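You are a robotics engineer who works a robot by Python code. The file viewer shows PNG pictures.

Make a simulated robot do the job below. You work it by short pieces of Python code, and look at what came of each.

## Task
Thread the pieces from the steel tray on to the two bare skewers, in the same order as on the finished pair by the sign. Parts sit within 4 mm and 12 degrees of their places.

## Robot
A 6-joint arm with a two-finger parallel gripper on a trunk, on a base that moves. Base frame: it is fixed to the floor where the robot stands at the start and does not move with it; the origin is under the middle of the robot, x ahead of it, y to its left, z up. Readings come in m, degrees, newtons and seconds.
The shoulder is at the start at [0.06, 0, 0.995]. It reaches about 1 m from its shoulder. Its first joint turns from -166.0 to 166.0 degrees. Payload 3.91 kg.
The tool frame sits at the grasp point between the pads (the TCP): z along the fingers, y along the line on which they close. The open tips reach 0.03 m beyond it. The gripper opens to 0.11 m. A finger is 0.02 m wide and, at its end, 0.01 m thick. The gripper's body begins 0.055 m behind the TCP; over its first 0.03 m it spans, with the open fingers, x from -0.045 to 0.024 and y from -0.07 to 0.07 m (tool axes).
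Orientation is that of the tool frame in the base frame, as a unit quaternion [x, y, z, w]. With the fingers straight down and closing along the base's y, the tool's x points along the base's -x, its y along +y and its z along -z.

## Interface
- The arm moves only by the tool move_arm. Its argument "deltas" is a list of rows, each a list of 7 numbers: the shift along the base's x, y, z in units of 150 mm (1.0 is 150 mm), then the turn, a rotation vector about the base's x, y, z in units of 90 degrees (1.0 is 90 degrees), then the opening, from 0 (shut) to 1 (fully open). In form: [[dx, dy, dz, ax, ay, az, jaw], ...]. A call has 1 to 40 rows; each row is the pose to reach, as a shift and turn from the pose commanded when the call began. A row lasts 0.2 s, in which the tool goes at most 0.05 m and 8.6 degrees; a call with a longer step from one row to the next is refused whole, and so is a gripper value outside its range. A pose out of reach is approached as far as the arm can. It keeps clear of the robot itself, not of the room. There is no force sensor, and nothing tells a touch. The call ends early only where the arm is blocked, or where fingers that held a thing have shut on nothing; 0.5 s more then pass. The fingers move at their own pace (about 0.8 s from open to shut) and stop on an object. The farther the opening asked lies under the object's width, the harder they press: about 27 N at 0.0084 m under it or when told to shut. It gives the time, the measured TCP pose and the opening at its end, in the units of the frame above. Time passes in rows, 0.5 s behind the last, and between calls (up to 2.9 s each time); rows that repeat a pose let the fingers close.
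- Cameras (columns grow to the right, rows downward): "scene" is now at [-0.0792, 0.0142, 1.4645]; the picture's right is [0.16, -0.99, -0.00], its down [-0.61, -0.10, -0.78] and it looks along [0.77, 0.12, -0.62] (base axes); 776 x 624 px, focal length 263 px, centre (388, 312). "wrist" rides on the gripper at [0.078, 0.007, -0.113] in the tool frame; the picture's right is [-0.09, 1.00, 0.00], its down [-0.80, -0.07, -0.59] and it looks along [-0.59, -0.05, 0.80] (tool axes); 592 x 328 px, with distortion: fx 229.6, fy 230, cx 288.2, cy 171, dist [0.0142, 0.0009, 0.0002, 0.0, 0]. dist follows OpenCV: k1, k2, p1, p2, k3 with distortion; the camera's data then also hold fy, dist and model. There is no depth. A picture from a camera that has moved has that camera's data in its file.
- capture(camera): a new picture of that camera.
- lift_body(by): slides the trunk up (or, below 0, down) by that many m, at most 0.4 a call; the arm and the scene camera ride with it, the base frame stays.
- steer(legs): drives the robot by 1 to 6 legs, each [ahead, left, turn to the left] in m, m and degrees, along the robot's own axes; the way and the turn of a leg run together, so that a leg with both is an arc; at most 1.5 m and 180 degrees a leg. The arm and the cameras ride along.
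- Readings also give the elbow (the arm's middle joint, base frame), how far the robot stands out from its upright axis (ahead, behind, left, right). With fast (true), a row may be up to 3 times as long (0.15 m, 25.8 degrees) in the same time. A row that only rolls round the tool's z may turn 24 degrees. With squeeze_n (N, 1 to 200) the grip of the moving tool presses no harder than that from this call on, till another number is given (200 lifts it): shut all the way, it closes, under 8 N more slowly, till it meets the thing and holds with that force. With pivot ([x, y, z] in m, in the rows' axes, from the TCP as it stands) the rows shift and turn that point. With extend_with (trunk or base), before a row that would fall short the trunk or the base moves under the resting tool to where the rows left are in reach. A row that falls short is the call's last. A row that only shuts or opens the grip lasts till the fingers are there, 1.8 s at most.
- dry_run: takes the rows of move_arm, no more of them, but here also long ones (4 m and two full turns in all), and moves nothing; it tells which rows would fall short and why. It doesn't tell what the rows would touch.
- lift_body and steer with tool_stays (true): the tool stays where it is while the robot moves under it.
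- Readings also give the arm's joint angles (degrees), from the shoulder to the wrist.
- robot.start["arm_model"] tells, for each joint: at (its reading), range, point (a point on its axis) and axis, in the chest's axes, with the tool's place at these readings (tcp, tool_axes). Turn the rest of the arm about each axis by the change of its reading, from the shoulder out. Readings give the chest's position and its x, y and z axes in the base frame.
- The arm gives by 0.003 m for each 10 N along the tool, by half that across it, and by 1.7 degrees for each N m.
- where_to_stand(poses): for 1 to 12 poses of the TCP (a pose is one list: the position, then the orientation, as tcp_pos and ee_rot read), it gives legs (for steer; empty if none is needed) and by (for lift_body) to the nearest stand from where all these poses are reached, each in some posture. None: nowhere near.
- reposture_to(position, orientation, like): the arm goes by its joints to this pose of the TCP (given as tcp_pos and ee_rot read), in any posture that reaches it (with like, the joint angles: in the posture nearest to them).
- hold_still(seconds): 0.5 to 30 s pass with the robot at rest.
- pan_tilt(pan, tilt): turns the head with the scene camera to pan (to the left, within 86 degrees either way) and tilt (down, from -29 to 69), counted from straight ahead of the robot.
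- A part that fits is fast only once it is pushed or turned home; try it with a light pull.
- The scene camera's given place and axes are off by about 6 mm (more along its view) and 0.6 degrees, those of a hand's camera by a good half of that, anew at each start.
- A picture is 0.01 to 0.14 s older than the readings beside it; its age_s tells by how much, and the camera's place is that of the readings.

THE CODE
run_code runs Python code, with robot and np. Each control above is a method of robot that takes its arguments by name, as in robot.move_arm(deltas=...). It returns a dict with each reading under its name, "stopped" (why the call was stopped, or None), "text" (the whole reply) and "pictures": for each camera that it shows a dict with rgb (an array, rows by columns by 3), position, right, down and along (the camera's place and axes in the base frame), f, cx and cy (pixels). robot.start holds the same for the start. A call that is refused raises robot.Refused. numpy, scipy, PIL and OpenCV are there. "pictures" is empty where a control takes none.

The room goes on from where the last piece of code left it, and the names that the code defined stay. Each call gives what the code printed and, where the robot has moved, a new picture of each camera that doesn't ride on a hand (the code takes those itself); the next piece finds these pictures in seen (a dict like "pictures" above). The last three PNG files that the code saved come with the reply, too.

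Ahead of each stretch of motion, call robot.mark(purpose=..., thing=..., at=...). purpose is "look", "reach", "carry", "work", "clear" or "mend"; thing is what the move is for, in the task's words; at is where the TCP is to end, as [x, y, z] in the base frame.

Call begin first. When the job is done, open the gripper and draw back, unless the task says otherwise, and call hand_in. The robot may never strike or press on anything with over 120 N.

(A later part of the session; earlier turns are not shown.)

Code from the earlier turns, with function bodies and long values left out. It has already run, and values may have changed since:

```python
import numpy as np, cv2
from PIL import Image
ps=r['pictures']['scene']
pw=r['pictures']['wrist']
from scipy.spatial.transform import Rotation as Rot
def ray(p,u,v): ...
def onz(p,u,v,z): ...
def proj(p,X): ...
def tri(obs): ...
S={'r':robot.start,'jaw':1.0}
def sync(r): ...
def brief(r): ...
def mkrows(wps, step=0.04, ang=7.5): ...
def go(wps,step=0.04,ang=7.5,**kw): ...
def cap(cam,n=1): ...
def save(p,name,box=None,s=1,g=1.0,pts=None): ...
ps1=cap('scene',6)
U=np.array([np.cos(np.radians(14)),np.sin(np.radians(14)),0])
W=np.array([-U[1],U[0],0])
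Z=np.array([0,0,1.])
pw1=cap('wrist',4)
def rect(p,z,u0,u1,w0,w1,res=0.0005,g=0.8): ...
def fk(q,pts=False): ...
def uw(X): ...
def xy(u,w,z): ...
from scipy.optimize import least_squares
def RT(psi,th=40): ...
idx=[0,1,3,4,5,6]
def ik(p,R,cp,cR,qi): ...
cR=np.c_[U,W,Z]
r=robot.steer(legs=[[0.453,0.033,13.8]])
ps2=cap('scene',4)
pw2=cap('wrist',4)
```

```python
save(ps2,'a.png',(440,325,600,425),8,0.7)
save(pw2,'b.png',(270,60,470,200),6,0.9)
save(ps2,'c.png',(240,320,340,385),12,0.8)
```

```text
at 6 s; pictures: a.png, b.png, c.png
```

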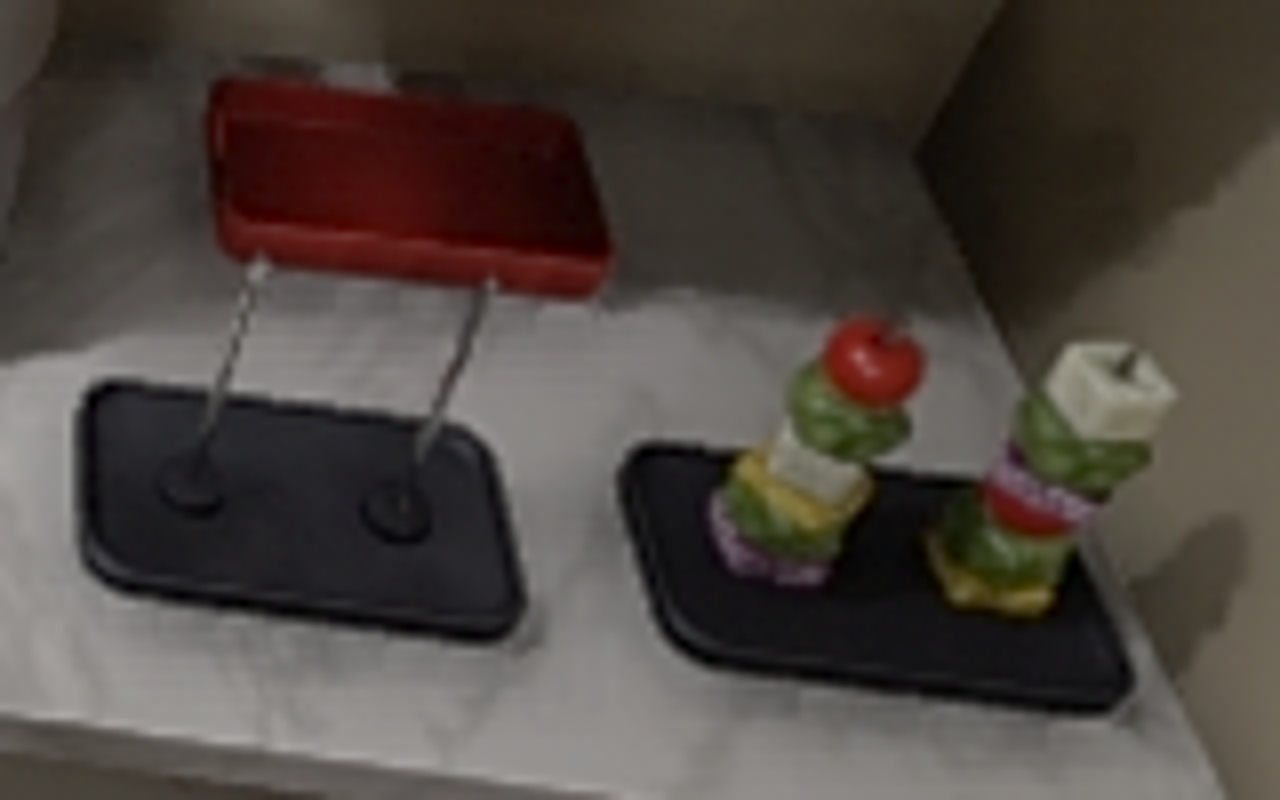

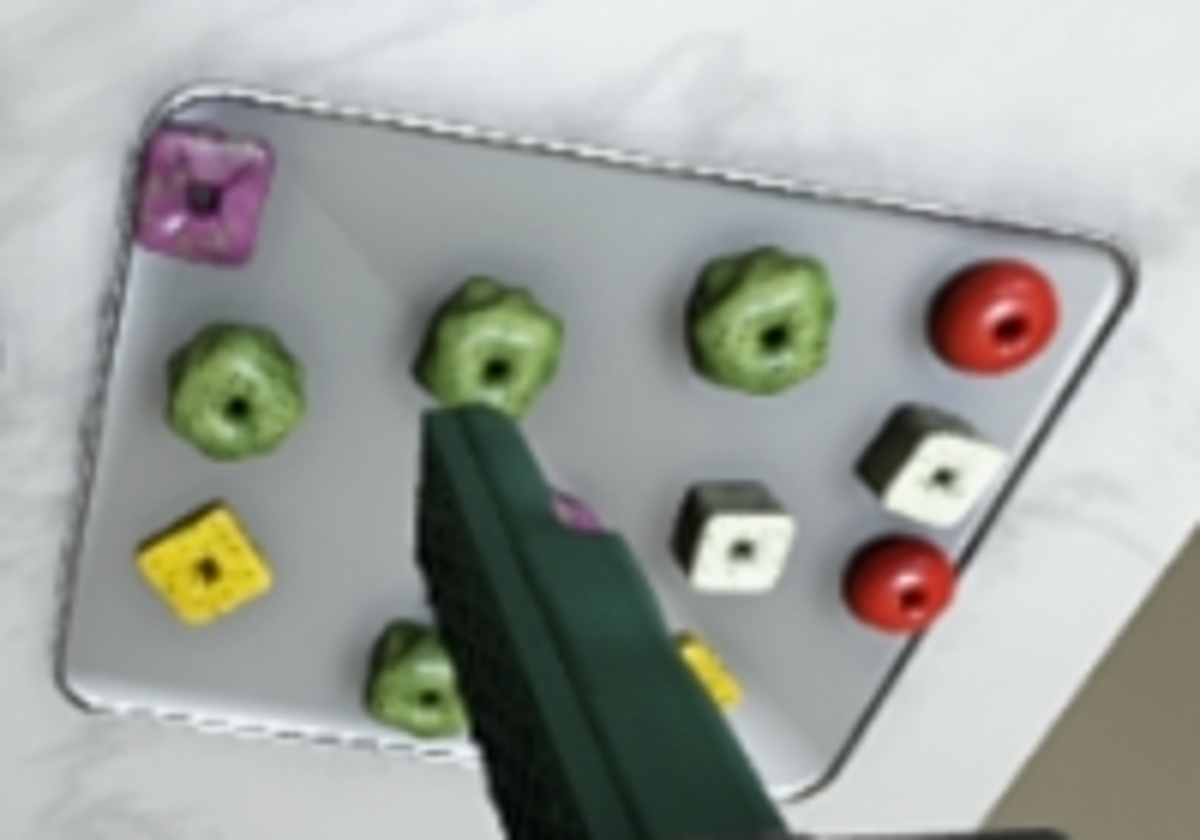

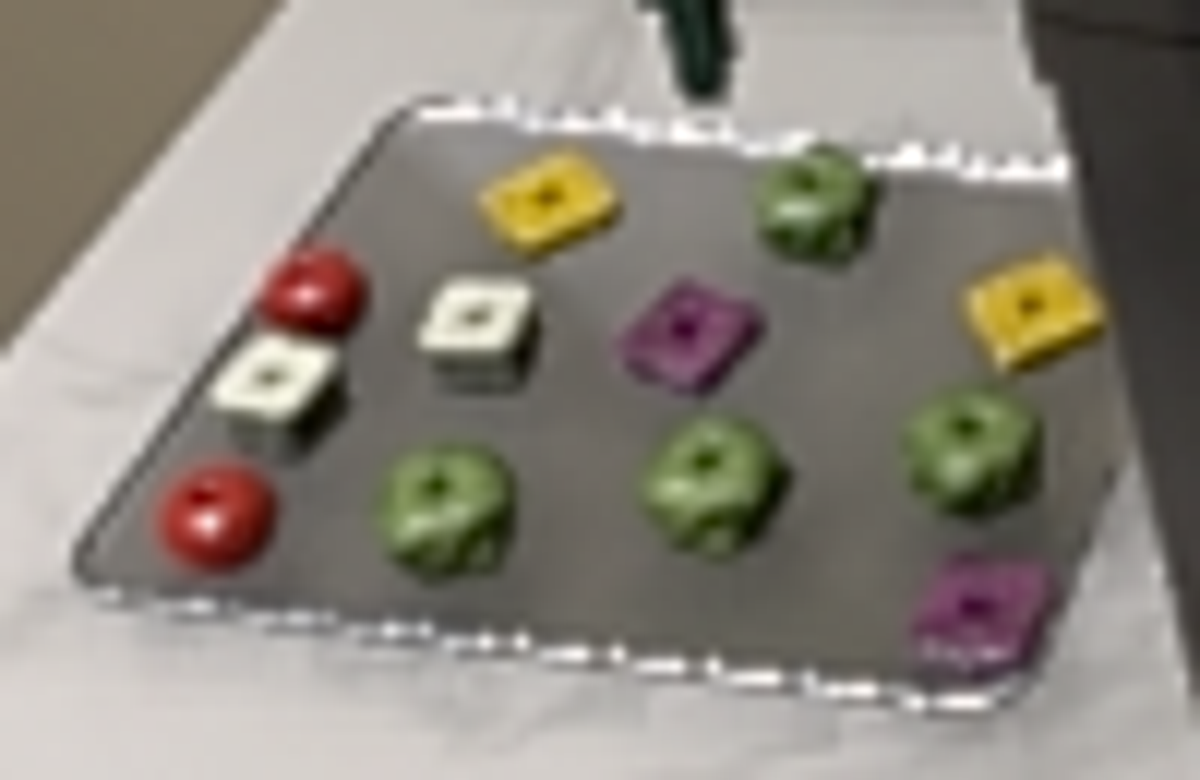

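```python
def px(box,s,u,v): return (box[0]+u/s-.5,box[1]+v/s-.5)
w2={'O2':(204,197),'G2':(238,408),'Y2':(208,571),'G3':(496,370),'G4':(773,336),'T2':(1009,328),'P2':(943,478),'P1':(743,550),'T1':(911,598),'G1':(429,697)}
s2={'O2':(974,606),'G2':(966,427),'Y2':(1031,305),'G3':(706,460),'G4':(436,487),'T2':(202,497),'P2':(270,377),'P1':(476,317),'G1':(806,186),'O1':(683,327),'Y1':(545,199)}
w2={k:px((270,60),6,*v) for k,v in w2.items()};s2={k:px((240,320),12,*v) for k,v in s2.items()}
for k in w2:
    if k in s2:
        X,e=tri([(pw2,*w2[k]),(ps2,*s2[k])]);print(k,uw(X),e)
for k in ('O1','Y1'): print(k,uw(onz(ps2,*s2[k],0.745)))
for n,a,b in [('tip1',(186,203),(262,256)),('tip2',(405,195),(493,278)),('b1',(162,510),(191,482)),('b2',(365,505),(396,508))]:
    X,e=tri([(ps1,*px((400,255),12,*a)),(ps2,*px((440,325),8,*b))]);print(n,uw(X),e)
print('knob',uw(tri([(ps,371,223),(ps2,417,275)])[0]))
print('board',uw(tri([(ps1,496,230),(ps2,621,308)])[0]),uw(tri([(ps1,402,231),(ps2,460,295)])[0]))
print('sign',uw(tri([(ps,*px((210,200),4,488,364)),(pw2,480/2,93/2)])[0]),uw(tri([(ps,*px((210,200),4,635,359)),(pw2,195/2,108/2)])[0]),uw(tri([(ps,*px((210,200),4,488,364)),(pw2,452/2,155/2)])[0]))
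print('tap',uw(tri([(ps,*px((210,200),4,657,372)),(pw2,207/2,147/2)])[0]))
Image.fromarray(rect(pw2,0.745,0.85,1.12,0.25,0.62,0.0003)).save('a.png')
Image.fromarray(rect(ps2,0.745,0.85,1.12,0.25,0.62,0.0003)).save('b.png')
```

```text
O2 [0.9099 0.3063 0.7522] [array([ 0.3, -0.2]), array([ 0.2, -0.1])]
G2 [0.9648 0.3272 0.7634] [array([ 0.1, -0.1]), array([ 0.1, -0. ])]
Y2 [1.032  0.3335 0.7459] [array([ 0.1, -0.1]), array([ 0.1, -0. ])]
G3 [0.941  0.3978 0.7631] [array([ 0.2, -0.1]), array([ 0.1, -0. ])]
G4 [0.9179 0.4701 0.7646] [array([ 0.1, -0. ]), array([0., 0.])]
T2 [0.9059 0.5364 0.7617] [array([0.5, 0.1]), array([0.2, 0.1])]
P2 [0.9528 0.542  0.762 ] [array([0.1, 0. ]), array([0.1, 0. ])]
P1 [0.9876 0.4946 0.7601] [array([-0.2, -0. ]), array([-0.1, -0. ])]
G1 [1.0613 0.417  0.7582] [array([ 0.4, -0.2]), array([ 0.3, -0.1])]
O1 [1.0066 0.4387 0.745 ]
Y1 [1.0544 0.5078 0.745 ]
tip1 [ 0.921  -0.1697  0.8889] [array([ 0.2, -0. ]), array([-0.3, -0. ])]
tip2 [ 0.9262 -0.252   0.8855] [array([ 0.2, -0. ]), array([-0.3,  0. ])]
b1 [ 0.9245 -0.1695  0.75  ] [array([ 0.1, -0. ]), array([-0.1, -0. ])]
b2 [ 0.9283 -0.2514  0.745 ] [array([ 0.1, -0. ]), array([-0.1, -0. ])]
knob [1.0861 0.0105 1.0476]
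board [ 1.0391 -0.5521  1.019 ] [ 1.0182 -0.1182  1.0332]
sign [0.8483 0.2025 0.8522] [0.8882 0.0398 0.8257] [0.8849 0.1959 0.8329]
tap [0.9241 0.014  0.7851]
at 6 s; pictures: a.png, b.png
```

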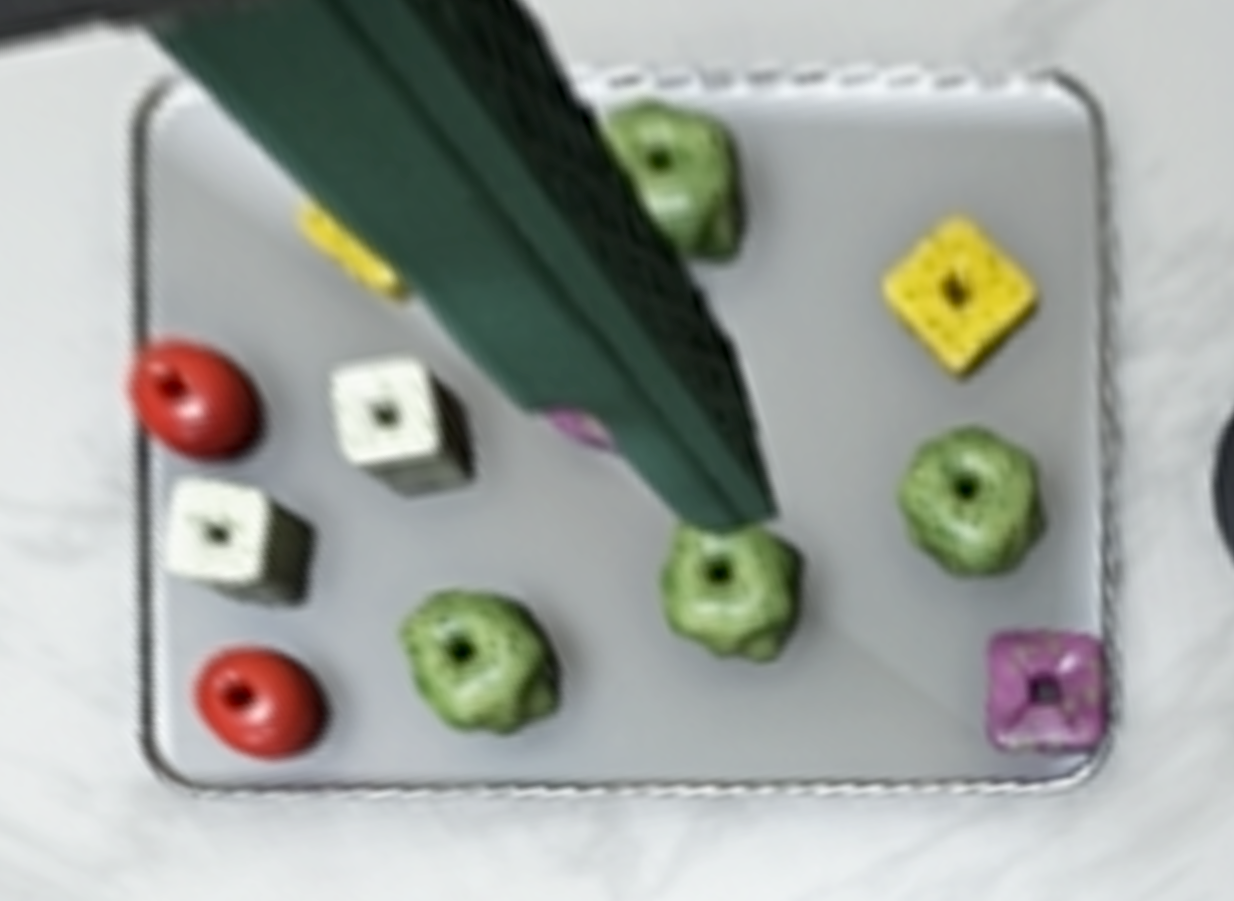

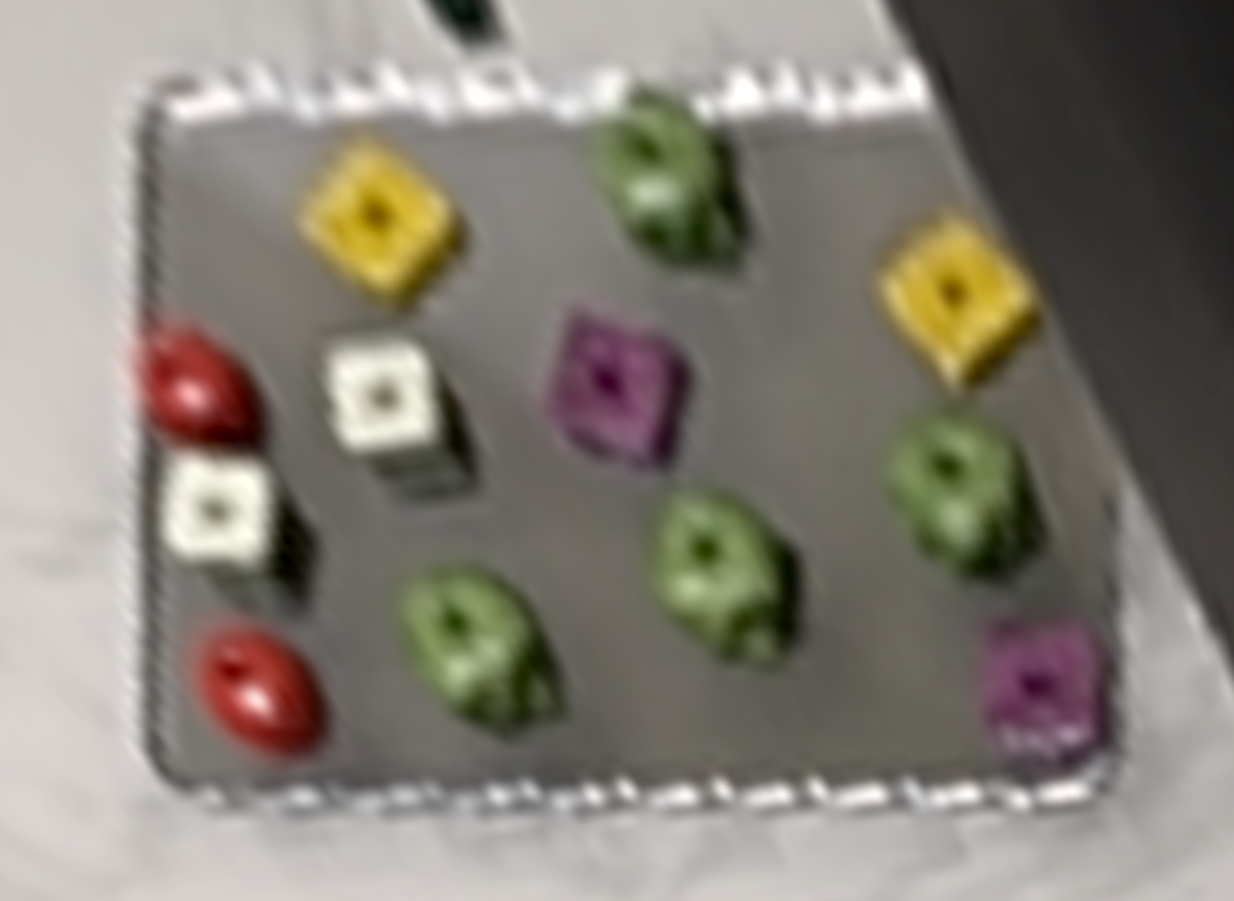

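```python
def chk(wps,step=0.04,ang=8.0,every=2):
    rows,end=mkrows(wps,step,ang);r=S['r'];cp=np.array(r['chest position']);cR_=np.array(r['chest axes']).T;q=np.array(r['joint angles']);Q=[]
    for i,x in enumerate(rows):
        q,e=ik(S['p']+np.array(x[:3])*.15,Rot.from_rotvec(np.array(x[3:6])*np.pi/2)*S['R'],cp,cR_,q);Q.append(q)
        if i%every==0 or i==len(rows)-1 or e>1e-3: print(i,np.round(q),round(e,3))
    print(robot.dry_run(deltas=rows)['text'])
chk([(xy(0.96,0.44,1.0),RT(-17),0.5)])
```

```text
0 [-49.  28.   0.  83.  -2.  71.  27.] 0.0
2 [-51.  32.   0.  79.  -7.  75.  16.] 0.0
4 [-54.  35.   0.  75. -11.  78.   5.] 0.0
6 [-56.  38.   0.  73. -17.  80.  -7.] 0.0
8 [-58.  41.   0.  71. -22.  80. -19.] 0.0
10 [-59.  43.   0.  70. -27.  79. -31.] 0.0
12 [-61.  44.   0.  70. -32.  76. -43.] 0.0
14 [-62.  45.   0.  70. -37.  72. -55.] 0.0
16 [-62.  46.   0.  71. -42.  68. -67.] 0.0
18 [-62.  46.   0.  71. -45.  62. -79.] 0.0
every row is in reach
at 6 s; pictures: scene
```

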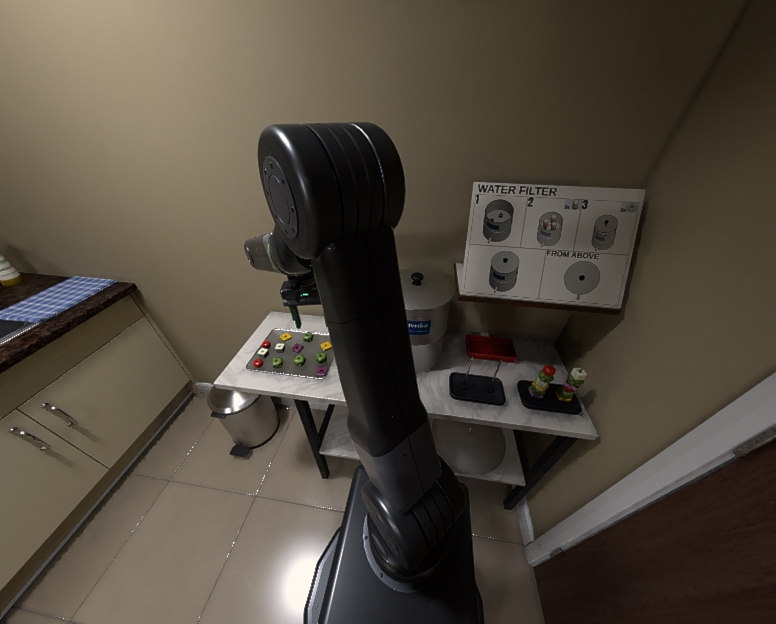

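```python
def mark(purpose,thing,at): robot.mark(purpose=purpose,thing=thing,at=[float(x) for x in at])
mark('reach','onion piece',xy(0.995,0.442,0.76))
r=go([(xy(0.97,0.445,1.02),RT(-17),0.5)],ang=8.2)
pw3=cap('wrist',4)
r=robot.lift_body(by=-0.16);sync(r);brief(r)
r=robot.lift_body(by=-0.13,tool_stays=True);sync(r);print(r['text'])
pw4=cap('wrist',4);ps4=cap('scene',4)
save(pw3,'a.png',None,2.5,0.9);save(pw4,'b.png',None,2.5,0.9)
```

```text
t 10.3 stopped None tcp [0.8346, 0.6664, 1.0182] q [0.939, -0.025, 0.342, 0.01] w 0.0539 j [-61.5, 46.3, 0.0, 67.7, -44.2, 64.3, -82.4]
t 12.8 stopped None tcp [0.8334, 0.6659, 0.8594] q [0.939, -0.026, 0.342, 0.01] w 0.0539 j [-61.6, 46.1, 0.0, 67.8, -44.2, 64.5, -82.4]
t: 15.3
tcp_pos: [0.8337, 0.666, 0.8594]
ee_rot: [0.939, -0.026, 0.342, 0.01]
grip_width: 0.0539
joint angles: [-61.8, 41.1, 0.0, 54.6, -40.0, 78.2, -95.0]
elbow: [0.5642, 0.3356, 1.0631]
trunk travel left (down, up): [-0.12, 0.42]
robot x, y, heading: [0.448, 0.083, 13.7]
stands out: [0.551, 0.28, 0.579, 0.28]
chest position: [0.4454, 0.0867, 0.7052]
chest axes: [[0.9717, 0.2361, -0.0006], [-0.2361, 0.9717, -0.0018], [0.0001, 0.0018, 1.0]]
head pan, tilt: [9.1, 38.5]
at 15 s; pictures: scene, a.png, b.png
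```

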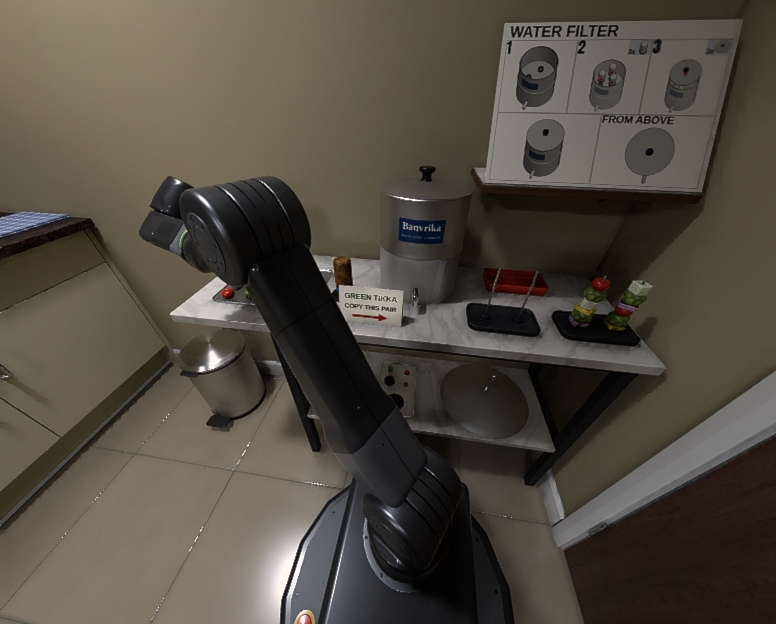

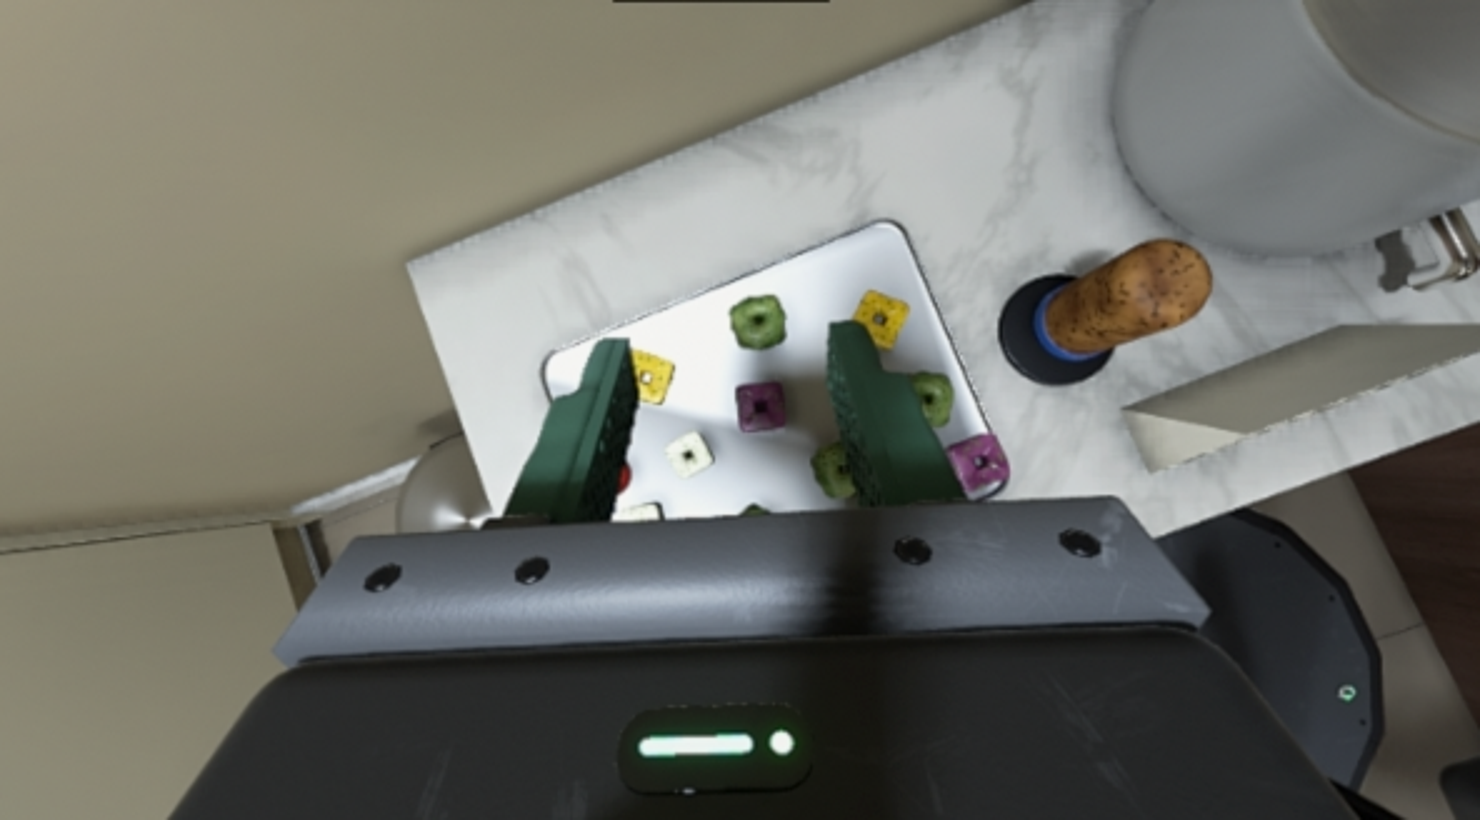

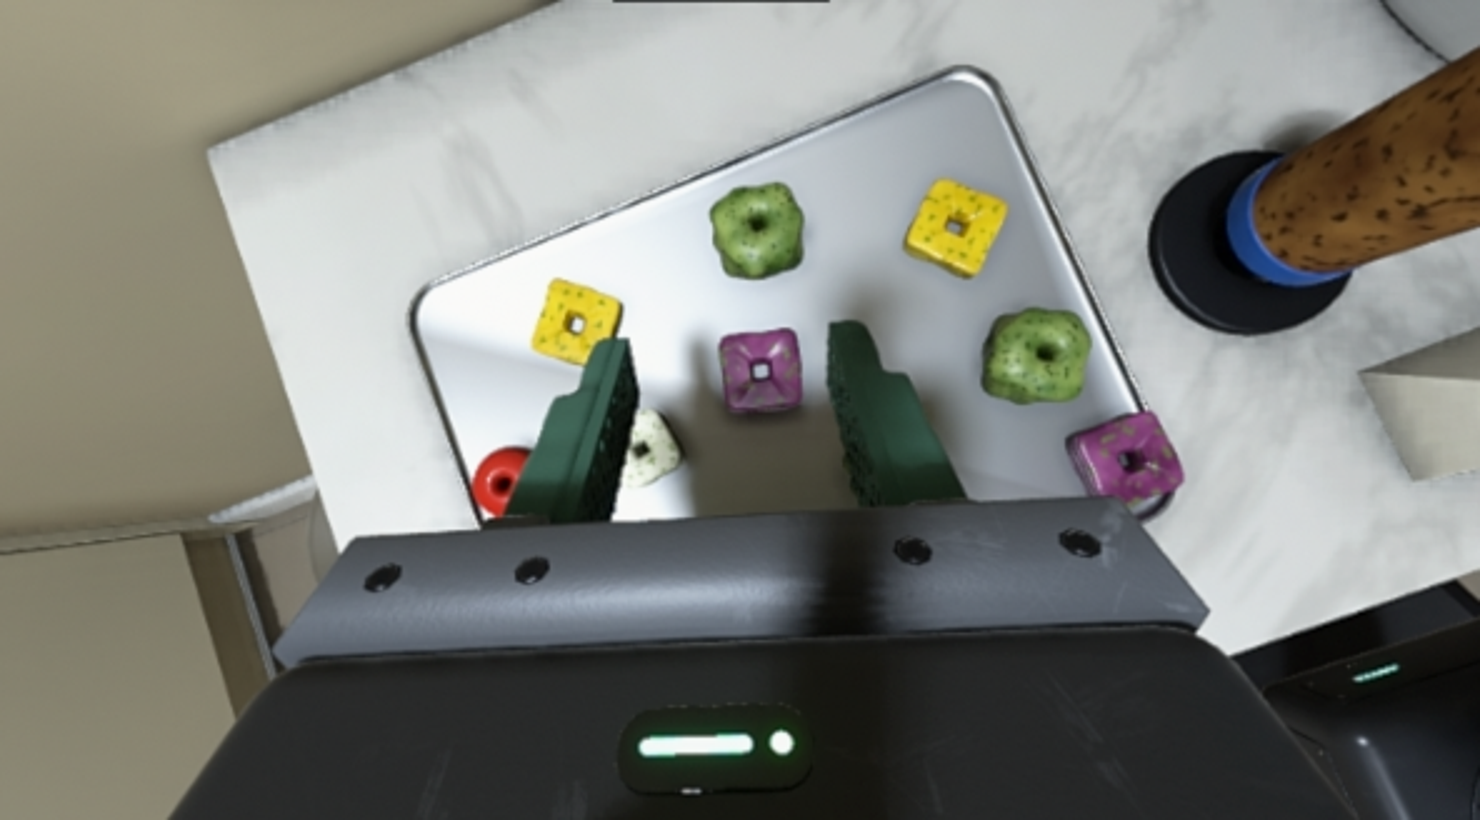

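```python
def tiles(items,name,h=20,s=8,cols=4,g=0.85,cross=True):
    # items: (picture,(u,v),label); sub-pixel centred tiles
    T=[]
    for p,(u,v),lab in items:
        n=2*h*s;xs=(np.arange(n)+.5-n/2)/s
        mx,my=np.meshgrid((u+xs).astype(np.float32),(v+xs).astype(np.float32))
        a=cv2.remap(p['rgb'],mx,my,cv2.INTER_CUBIC);a=(255*(a/255.)**g).astype(np.uint8).copy()
        if cross: cv2.circle(a,(n//2,n//2),2,(0,255,255),-1)
        cv2.putText(a,lab,(3,14),0,0.5,(255,0,0),1);a[-1]=0;a[:,-1]=0;T.append(a)
    while len(T)%cols: T.append(np.zeros_like(T[0]))
    Image.fromarray(np.vstack([np.hstack(T[i:i+cols]) for i in range(0,len(T),cols)])).save(name)
w3={'G1':(758,319),'Y2':(880,319),'Y1':(647,377),'O1':(761,406),'P1':(689,455),'O2':(982,462),'G2':(929,398)}
w4={'G1':(757,223),'Y2':(957,226),'Y1':(576,323),'O1':(761,370),'P1':(640,450),'O2':(1133,460),'G2':(1046,353),'T1':(501,484)}
w3={k:px((0,0),2.5,*v) for k,v in w3.items()};w4={k:px((0,0),2.5,*v) for k,v in w4.items()}
tiles([(pw4,v,k+'4') for k,v in w4.items()]+[(pw3,v,k+'3') for k,v in w3.items()]+[(pw2,v,k+'2') for k,v in w2.items()],'a.png',h=10,s=10,cols=7)
save(pw4,'b.png',(220,100,380,200),8,0.8)
save(pw4,'c.png',(380,110,500,220),9,0.8)
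for k in w4:
    o=[(p,*d[k]) for p,d in ((pw2,w2),(pw3,w3),(pw4,w4)) if k in d];X,e=tri(o);print(k,uw(X),e)
print({k:v for k,v in pw4.items() if k!='rgb'})
```

```text
G1 [1.0441 0.407  0.7813] [array([ 0.3, -0.5]), array([-0.7,  0.2]), array([ 1.3, -1.8])]
Y2 [1.0178 0.3298 0.7663] [array([ 0.3, -0.9]), array([-1.3, -0. ]), array([ 2.5, -1.9])]
Y1 [1.037  0.4899 0.7698] [array([-0.2,  0.3]), array([ 0.3, -0.5])]
O1 [0.992  0.425  0.7597] [array([-0.9,  0. ]), array([ 1.4, -0.1])]
P1 [0.9768 0.481  0.7822] [array([-0.3,  0.2]), array([-0.6,  0.2]), array([0.9, 0.4])]
O2 [0.9054 0.304  0.7658] [array([-0.1, -0.5]), array([-1.8, -0.4]), array([3. , 0.2])]
G2 [0.9566 0.3242 0.7789] [array([ 0.1, -0.7]), array([-1.8, -0.1]), array([ 3.1, -1. ])]
T1 [0.9838 0.5369 0.7829] [array([-0.7,  0.2]), array([-0.7,  1. ])]
{'position': array([0.8218, 0.6609, 0.998 ]), 'right': array([-0.1207, -0.991 , -0.0587]), 'down': array([-0.9906,  0.1241, -0.059 ]), 'along': array([ 0.0658,  0.051 , -0.9965]), 'f': 229.6, 'cx': 288.2, 'cy': 171.0, 'fy': 230.0, 'dist': array([0.0142, 0.0009, 0.0002, 0.    , 0.    ]), 'model': 'radial', 'age_s': 0.119, 'sd': np.float64(7.540421765155371), 'tcp': array([0.8337, 0.666 , 0.8594]), 'q': array([ 0.939, -0.026,  0.342,  0.01 ]), 'w': 0.0539}
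at 15 s; pictures: a.png, b.png, c.png
```

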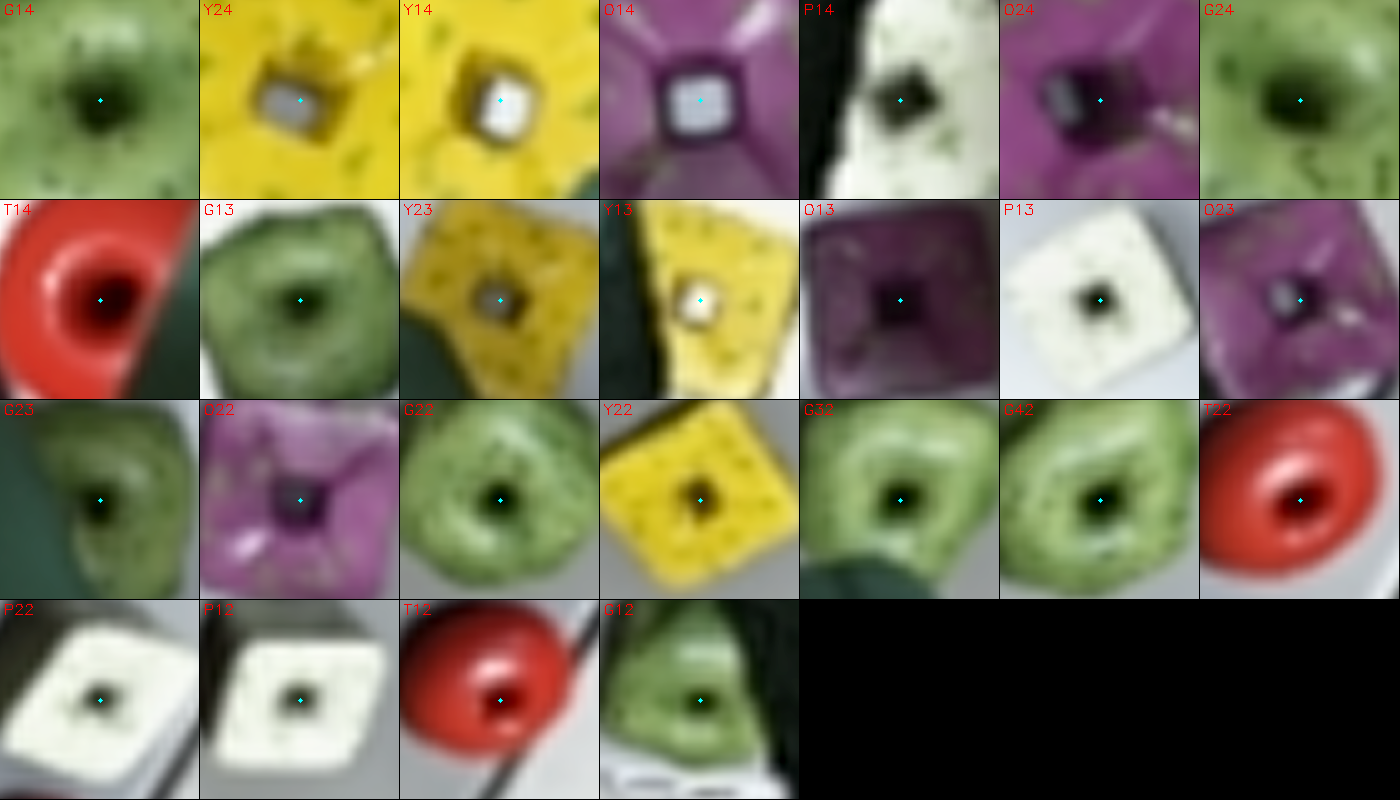

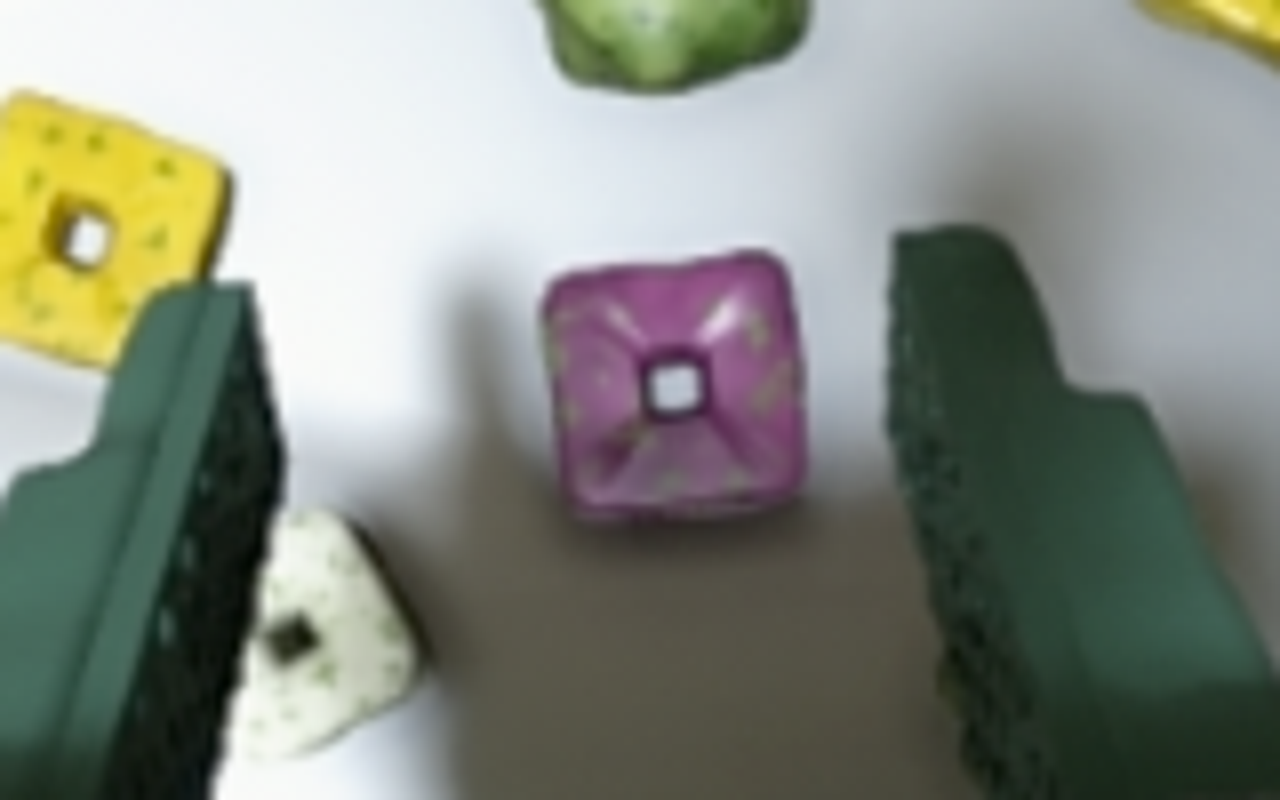

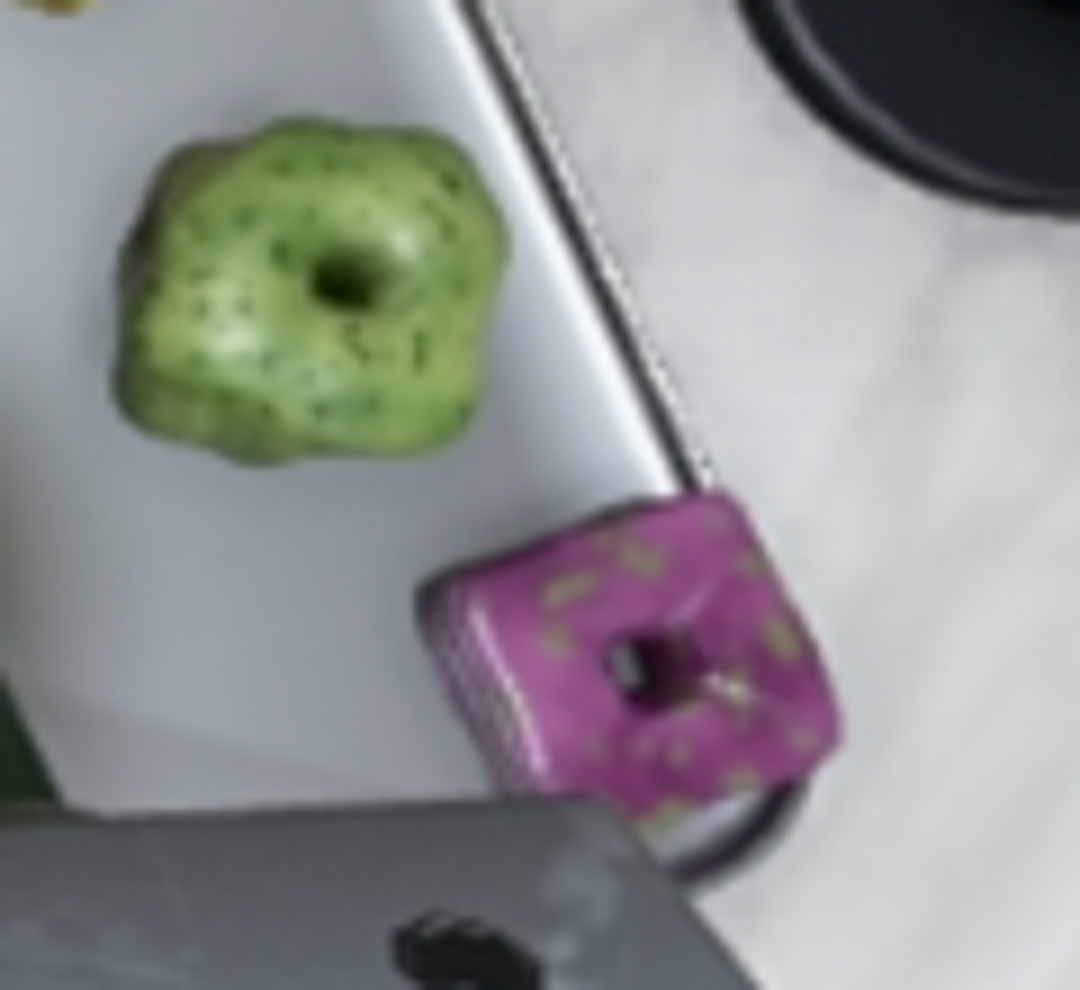

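```python
pw4=cap('wrist',4);print(pw4['sd'],pw3['sd'],pw2['sd'])
pw['tcp']=np.array(robot.start['tcp_pos']);pw['q']=np.array(robot.start['ee_rot']);pw['w']=0.1099
def tool2w(p,X): return p['tcp']+Rot.from_quat(p['q']).apply(X)
it=[]
for p,n in ((pw,'0'),(pw1,'1'),(pw2,'2'),(pw3,'3'),(pw4,'4')):
    Rt=Rot.from_quat(p['q']);print(Rt.inv().apply(p['position']-p['tcp']),Rt.inv().apply(p['along']))
    for sg in (-1,1):
        uv=proj(p,tool2w(p,[0.01,sg*p['w']/2,0.03]))[0];it.append((p,uv,n+' %.1f %.1f'%tuple(uv)));print(uv,proj(p,tool2w(p,[-0.01,sg*p['w']/2,0.03]))[0])
tiles(it,'a.png',h=35,s=4,cols=5,g=0.6)
save(ps4,'b.png',(455,255,675,385),6,0.7)
```

```text
2.0274442267046897 4.1701622168982615 3.7905038342294133
[ 0.0774  0.0066 -0.1137] [-0.5921 -0.0519  0.8042]
[207.8347 131.6943] [215.841  156.0903]
[369.5461 118.4365] [366.1096 144.6447]
[ 0.078   0.0062 -0.1148] [-0.5892 -0.0504  0.8064]
[240.0706 130.1056] [245.7639 154.6221]
[335.9477 122.2952] [334.9565 147.8552]
[ 0.0786  0.0071 -0.1128] [-0.5927 -0.053   0.8037]
[239.0133 131.2272] [244.9018 155.7839]
[335.7127 123.2475] [334.7715 148.8973]
[ 0.0789  0.0065 -0.1134] [-0.5936 -0.0528  0.8031]
[248.6034 130.0725] [253.7554 154.6432]
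[327.4891 123.7282] [327.0842 149.1744]
[ 0.0803  0.0059 -0.1136] [-0.5927 -0.0556  0.8035]
[250.6272 131.8874] [255.63   156.1994]
[329.0758 125.6506] [328.5927 150.8445]
at 15 s; pictures: a.png, b.png
```

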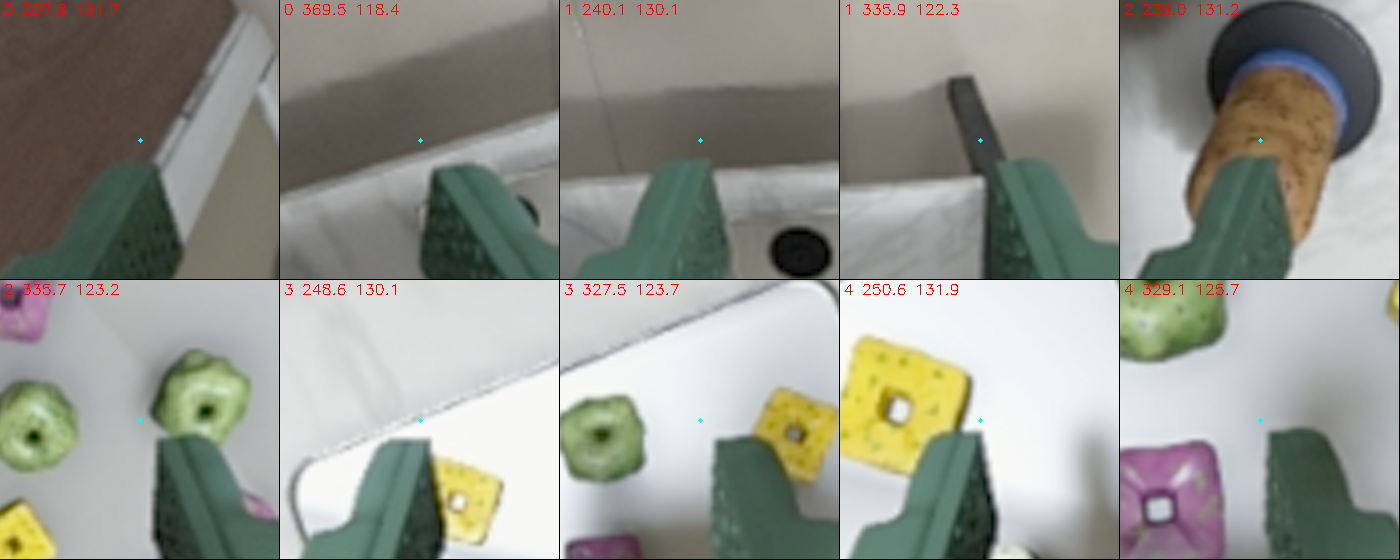

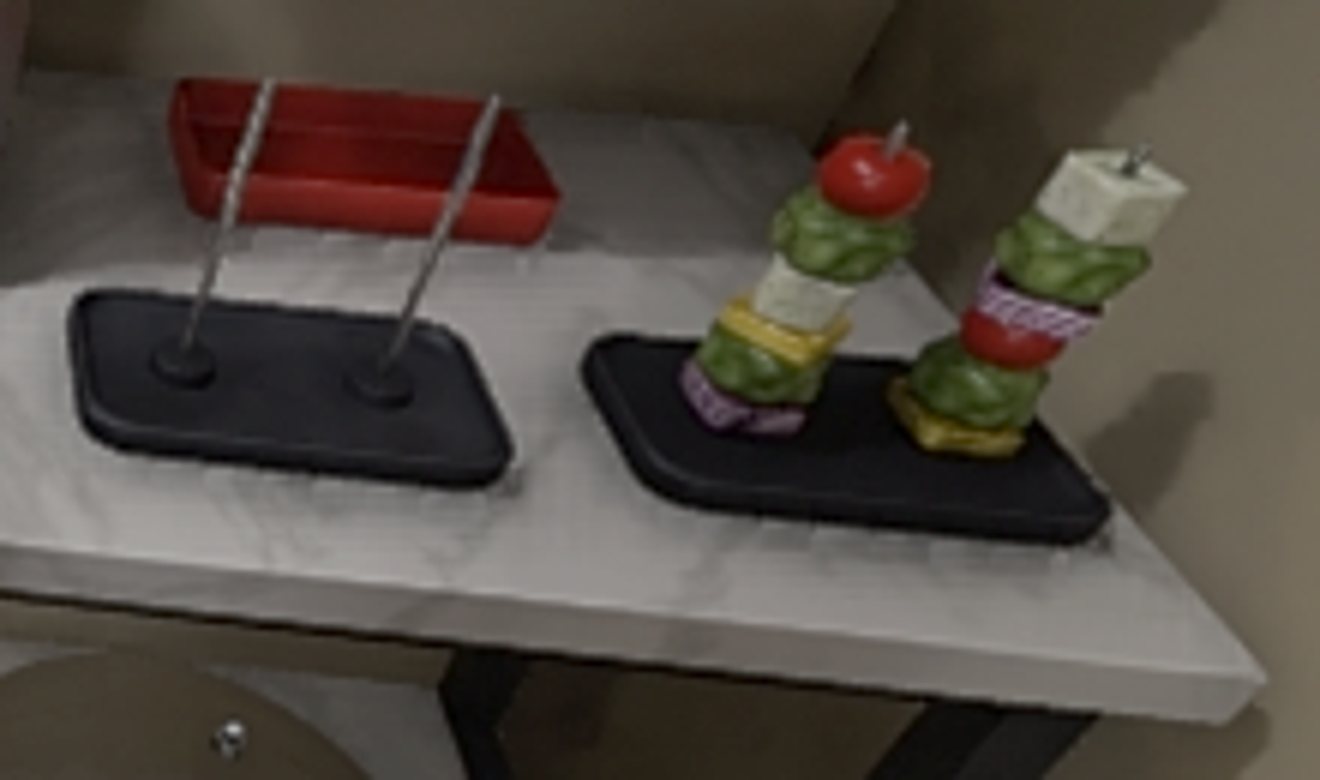

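```python
def camR(p):
    M=np.c_[p['right'],p['down'],p['along']];u_,s_,v_=np.linalg.svd(M);return u_@v_
PW=[pw,pw1,pw2,pw3,pw4]
Rm=Rot.from_matrix([Rot.from_quat(p['q']).inv().as_matrix()@camR(p) for p in PW]).mean().as_matrix()
tm=np.array([0.0782,0.0068,-0.1133])
print(Rm.T)
def toolpose(p):
    p=p.get('raw',p);R=camR(p)@Rm.T;return p['position']-R@tm,R
def fix(p,d):
    p0=p.get('raw',p);R0=camR(p0);R=R0@Rot.from_rotvec(d[3:6]).as_matrix();q=dict(p0);q['raw']=p0
    q['position']=p0['position']+R0@d[:3];q['right'],q['down'],q['along']=R.T;return q
OBS=[]
def add(p,d):
    for k,v in d.items(): OBS.append((p,k,np.array(v,float)))
w4['O1']=(w4['O1'][0],w4['O1'][1]+0.3);w4['P1']=(w4['P1'][0]+0.5,w4['P1'][1]-0.1);w4['Y1']=(w4['Y1'][0]-0.3,w4['Y1'][1])
add(pw2,w2);add(pw3,w3);add(pw4,w4);add(ps2,s2)
h=lambda u,v:px((0,0),2.5,u,v)
h2=lambda u,v:px((0,0),2,u,v)
add(pw3,{'cBL':h(407,264),'sgB':h(1122,409),'sgF':h(1151,473),'sgT':h(1240,432)})
add(pw4,{'cBL':h(208,151),'sgB':h(1360,371),'sgF':h(1415,479)})
add(pw2,{'cFL':h2(1058,128),'sgB':h2(480,158),'sgF':h2(480,93),'sgT':h2(452,155)})
add(pw1,{'cFL':h2(985,410),'cFR':h2(40,455),'ftip1':px((0,230),9,452,698),'ftip2':px((0,230),9,150,707)})
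b=(455,255)
add(ps4,{'tip1':px(b,6,270,76),'tip2':px(b,6,497,94),'b1':px(b,6,184,358),'b2':px(b,6,381,378),'ftip1':px(b,6,904,120),'ftip2':px(b,6,1148,145),'cFR':px(b,6,1267,680)})
b=(440,325)
add(ps2,{'tip1':px(b,8,262,256),'tip2':px(b,8,493,278),'b1':px(b,8,191,482),'b2':px(b,8,396,508),'cFR':(598.5,436.5),'cFL':(214.5,383.5),'cBL':(270.5,311.5)})
b=(400,255)
add(ps1,{'tip1':px(b,12,186,200),'tip2':px(b,12,405,193),'b1':px(b,12,162,508),'b2':px(b,12,365,502),'ftip1':px(b,12,772,176),'cFR':px(b,12,1155,655),'cFL':px((210,200),4,65,495),'cBL':px((210,200),4,175,305)})
FT=[(0.1099,-1,1,(211.6,138.0)),(0.1099,1,1,(373.0,125.9)),(0.0658,-1,1,(242.7,135.3)),(0.0658,1,1,(340.4,128.0)),(0.0539,-1,1,(250.8,134.9)),(0.0539,1,1,(331.3,128.7)),(0.0539,-1,-1,(255.4,157.6)),(0.0539,1,-1,(330.4,152.0))]
ptool=dict(pw);ptool['position']=tm;ptool['right'],ptool['down'],ptool['along']=Rm.T
def BA(verbose=True):
    global DW,DS,PTS
    names=sorted({k for p,k,v in OBS if sum(k==k2 for _,k2,_ in OBS)>1})
    X0=np.array([tri([(p,*v) for p,k2,v in OBS if k2==k])[0] for k in names])
    pics=[];[pics.append(p) for p,k,v in OBS if not any(p is q for q in pics)]
    G=[(p,[names.index(k) for q,k,v in OBS if q is p and k in names],np.array([v for q,k,v in OBS if q is p and k in names])) for p in pics]
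    G=[g for g in G if len(g[1])];n=len(G)
    def f(x,show=False):
        dw,ds,a,gap=x[:6],x[6:12],x[12],x[13];E=x[14:14+6*n].reshape(n,6);X=x[14+6*n:].reshape(-1,3);res=[]
        for (p,ii,uv),e in zip(G,E):
            r=proj(fix(p,(dw if 'dist' in p else ds)+e),X[ii])-uv;res+=list(r.ravel()/0.4)+list(e[:3]/0.0004)+list(e[3:]/0.0008)
            if show: print({names[i]:tuple(map(float,np.round(q,1))) for i,q in zip(ii,r)},e*1000)
        pt=fix(ptool,dw)
        r=proj(pt,np.array([[sx*a,sy*(w/2+gap),0.03] for w,sy,sx,uv in FT]))-np.array([t[3] for t in FT]);res+=list(r.ravel()/1.0)
        if show: print('fingers',np.round(r,1).tolist())
        res+=list(dw[:3]/[.002,.002,.004])+list(dw[3:]/0.005)+list(ds[:3]/[.004,.004,.008])+list(ds[3:]/0.008)+[(a-.01)/.001,gap/.001]
        c=[X[names.index(k)][2] for k in ('cBL','cFL','cFR','sgB','sgF')];res+=list((np.array(c)-np.mean(c))/0.001)
        return np.array(res)
    s=least_squares(f,np.r_[np.zeros(12),.01,0,np.zeros(6*n),X0.ravel()],loss='soft_l1',f_scale=2,x_scale=0.001)
    sd=np.sqrt(np.diag(np.linalg.inv(s.jac.T@s.jac)))
    DW,DS=s.x[:6],s.x[6:12];PTS=dict(zip(names,s.x[14+6*n:].reshape(-1,3)))
    if verbose: f(s.x,True)
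    print('DW',DW*1000,sd[:6]*1000);print('DS',DS*1000,s.x[12:14])
    for k,e in zip(names,sd[14+6*n:].reshape(-1,3)): print(k,uw(PTS[k]),np.round(e*1000,1))
BA()
```

```text
[[-0.0881  0.9961  0.0005]
 [-0.8011 -0.0705 -0.5944]
 [-0.5921 -0.0527  0.8042]]
{'O2': (-0.2, 0.4), 'G2': (-0.1, 0.1), 'Y2': (0.1, -0.2), 'G3': (0.0, -0.0), 'G4': (0.0, 0.0), 'T2': (0.2, 0.1), 'P2': (0.1, 0.0), 'P1': (-0.2, 0.2), 'T1': (0.3, -0.1), 'G1': (0.1, 0.1), 'cFL': (-0.3, -0.2), 'sgB': (-0.2, 0.1), 'sgF': (0.3, -0.2), 'sgT': (0.1, -0.1)} [ 0.1691  0.0089  0.0204 -0.1315  0.1878 -0.0174]
{'G1': (0.2, -0.1), 'Y2': (0.1, -0.1), 'Y1': (-0.2, -0.0), 'O1': (-0.1, 0.3), 'P1': (-0.1, 0.1), 'O2': (0.0, 0.0), 'G2': (-0.1, 0.2), 'cBL': (-0.1, -0.2), 'sgB': (-0.4, -0.2), 'sgF': (-0.0, -0.1), 'sgT': (0.1, -0.2)} [-0.3607 -0.1612  0.0224  0.2792 -0.8269 -0.1689]
{'G1': (-0.1, 0.1), 'Y2': (-0.0, -0.1), 'Y1': (0.1, 0.1), 'O1': (0.0, -0.2), 'P1': (0.0, 0.0), 'O2': (-0.1, 0.3), 'G2': (0.1, -0.1), 'T1': (0.1, -0.1), 'cBL': (0.0, 0.2), 'sgB': (0.1, 0.2), 'sgF': (0.1, -0.2)} [ 0.4736  0.0665 -0.0601 -0.141   0.8997 -0.081 ]
{'O2': (0.1, 0.2), 'G2': (-0.1, 0.2), 'Y2': (-0.3, 0.2), 'G3': (0.0, -0.0), 'G4': (0.0, 0.0), 'T2': (0.4, 0.2), 'P2': (0.2, 0.1), 'P1': (-0.1, 0.1), 'G1': (0.3, -0.0), 'O1': (-0.0, 0.1), 'Y1': (0.2, -0.2), 'tip1': (0.1, 0.0), 'tip2': (-0.0, 0.0), 'b1': (0.3, 0.1), 'b2': (0.3, 0.1), 'cFR': (-0.9, -0.6), 'cFL': (-0.8, -0.4), 'cBL': (0.2, -0.3)} [ 0.0393 -0.016   0.1542  0.2207 -0.1972 -0.0546]
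{'cFL': (-0.1, 0.1), 'cFR': (-0.2, -0.1), 'ftip1': (0.1, 0.1), 'ftip2': (-0.0, -0.2)} [-0.0667 -0.0103 -0.0098  0.0429 -0.2912  0.2514]
{'tip1': (-0.1, -0.1), 'tip2': (-0.1, -0.1), 'b1': (-0.3, 0.1), 'b2': (-0.3, 0.1), 'ftip1': (0.1, 0.1), 'ftip2': (-0.0, -0.2), 'cFR': (0.3, 0.2)} [-0.077   0.0686 -0.1155 -0.257   0.118   0.0678]
{'tip1': (0.2, 0.1), 'tip2': (0.1, 0.0), 'b1': (0.1, -0.3), 'b2': (-0.0, -0.4), 'ftip1': (-0.2, 0.0), 'cFR': (0.1, 0.2), 'cFL': (-0.2, -0.0), 'cBL': (0.0, 0.2)} [ 0.0314 -0.0193 -0.035   0.0772  0.1143 -0.0651]
fingers [[-0.1, 0.0], [0.0, -0.6], [-0.3, 0.3], [-0.6, -0.0], [0.0, 0.1], [-0.3, -0.0], [0.2, 0.0], [0.1, 0.2]]
DW [-0.645  -2.4714 -1.7426  1.4172 -9.3601 -3.304 ] [0.3804 0.4959 1.9851 1.913  1.3479 2.1875]
DS [-0.607   3.6311  0.8363  4.3499  3.6859 -5.4738] [0.0094 0.0007]
G1 [1.0529 0.4075 0.7663] [1.  0.5 2.4]
G2 [0.9605 0.3213 0.7674] [0.8 0.6 2.1]
G3 [0.9359 0.39   0.7691] [1.9 2.3 5. ]
G4 [0.9133 0.4613 0.7698] [1.4 2.9 4.8]
O1 [0.9965 0.4272 0.7558] [0.8 0.5 3. ]
O2 [0.9075 0.3005 0.7548] [0.8 0.6 2.1]
P1 [0.9822 0.4856 0.765 ] [0.7 0.7 2.5]
P2 [0.9477 0.5318 0.7666] [1.7 4.2 5.3]
T1 [0.9902 0.5467 0.7632] [0.8 1.5 3.1]
T2 [0.9022 0.5268 0.765 ] [1.2 3.4 4.6]
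Y1 [1.0458 0.4956 0.7548] [1.1 1.  3.5]
Y2 [1.0246 0.3269 0.7528] [0.9 0.6 2.2]
b1 [ 0.9211 -0.1723  0.7579] [5.1 1.5 4.7]
b2 [ 0.9226 -0.2524  0.7564] [5.2 1.7 4.6]
cBL [1.1982 0.6403 0.7402] [1.4 1.5 2.3]
cFL [0.8118 0.6341 0.74  ] [0.9 1.2 2.2]
cFR [ 0.8202 -0.5345  0.7396] [3.4 2.6 2.2]
ftip1 [ 0.9227 -0.389   0.8926] [4.7 2.6 2.7]
ftip2 [ 0.9201 -0.4657  0.8923] [5.8 3.8 2.9]
sgB [0.9071 0.1938 0.7399] [1.  0.8 2.1]
sgF [0.8592 0.1929 0.7396] [1.  0.8 2.1]
sgT [0.8838 0.1906 0.8226] [1.  0.8 2.1]
tip1 [ 0.9198 -0.1723  0.8923] [4.3 1.5 3.4]
tip2 [ 0.9252 -0.2541  0.8894] [4.4 1.6 3.3]
at 15 s; pictures: none, as the robot has not moved
```

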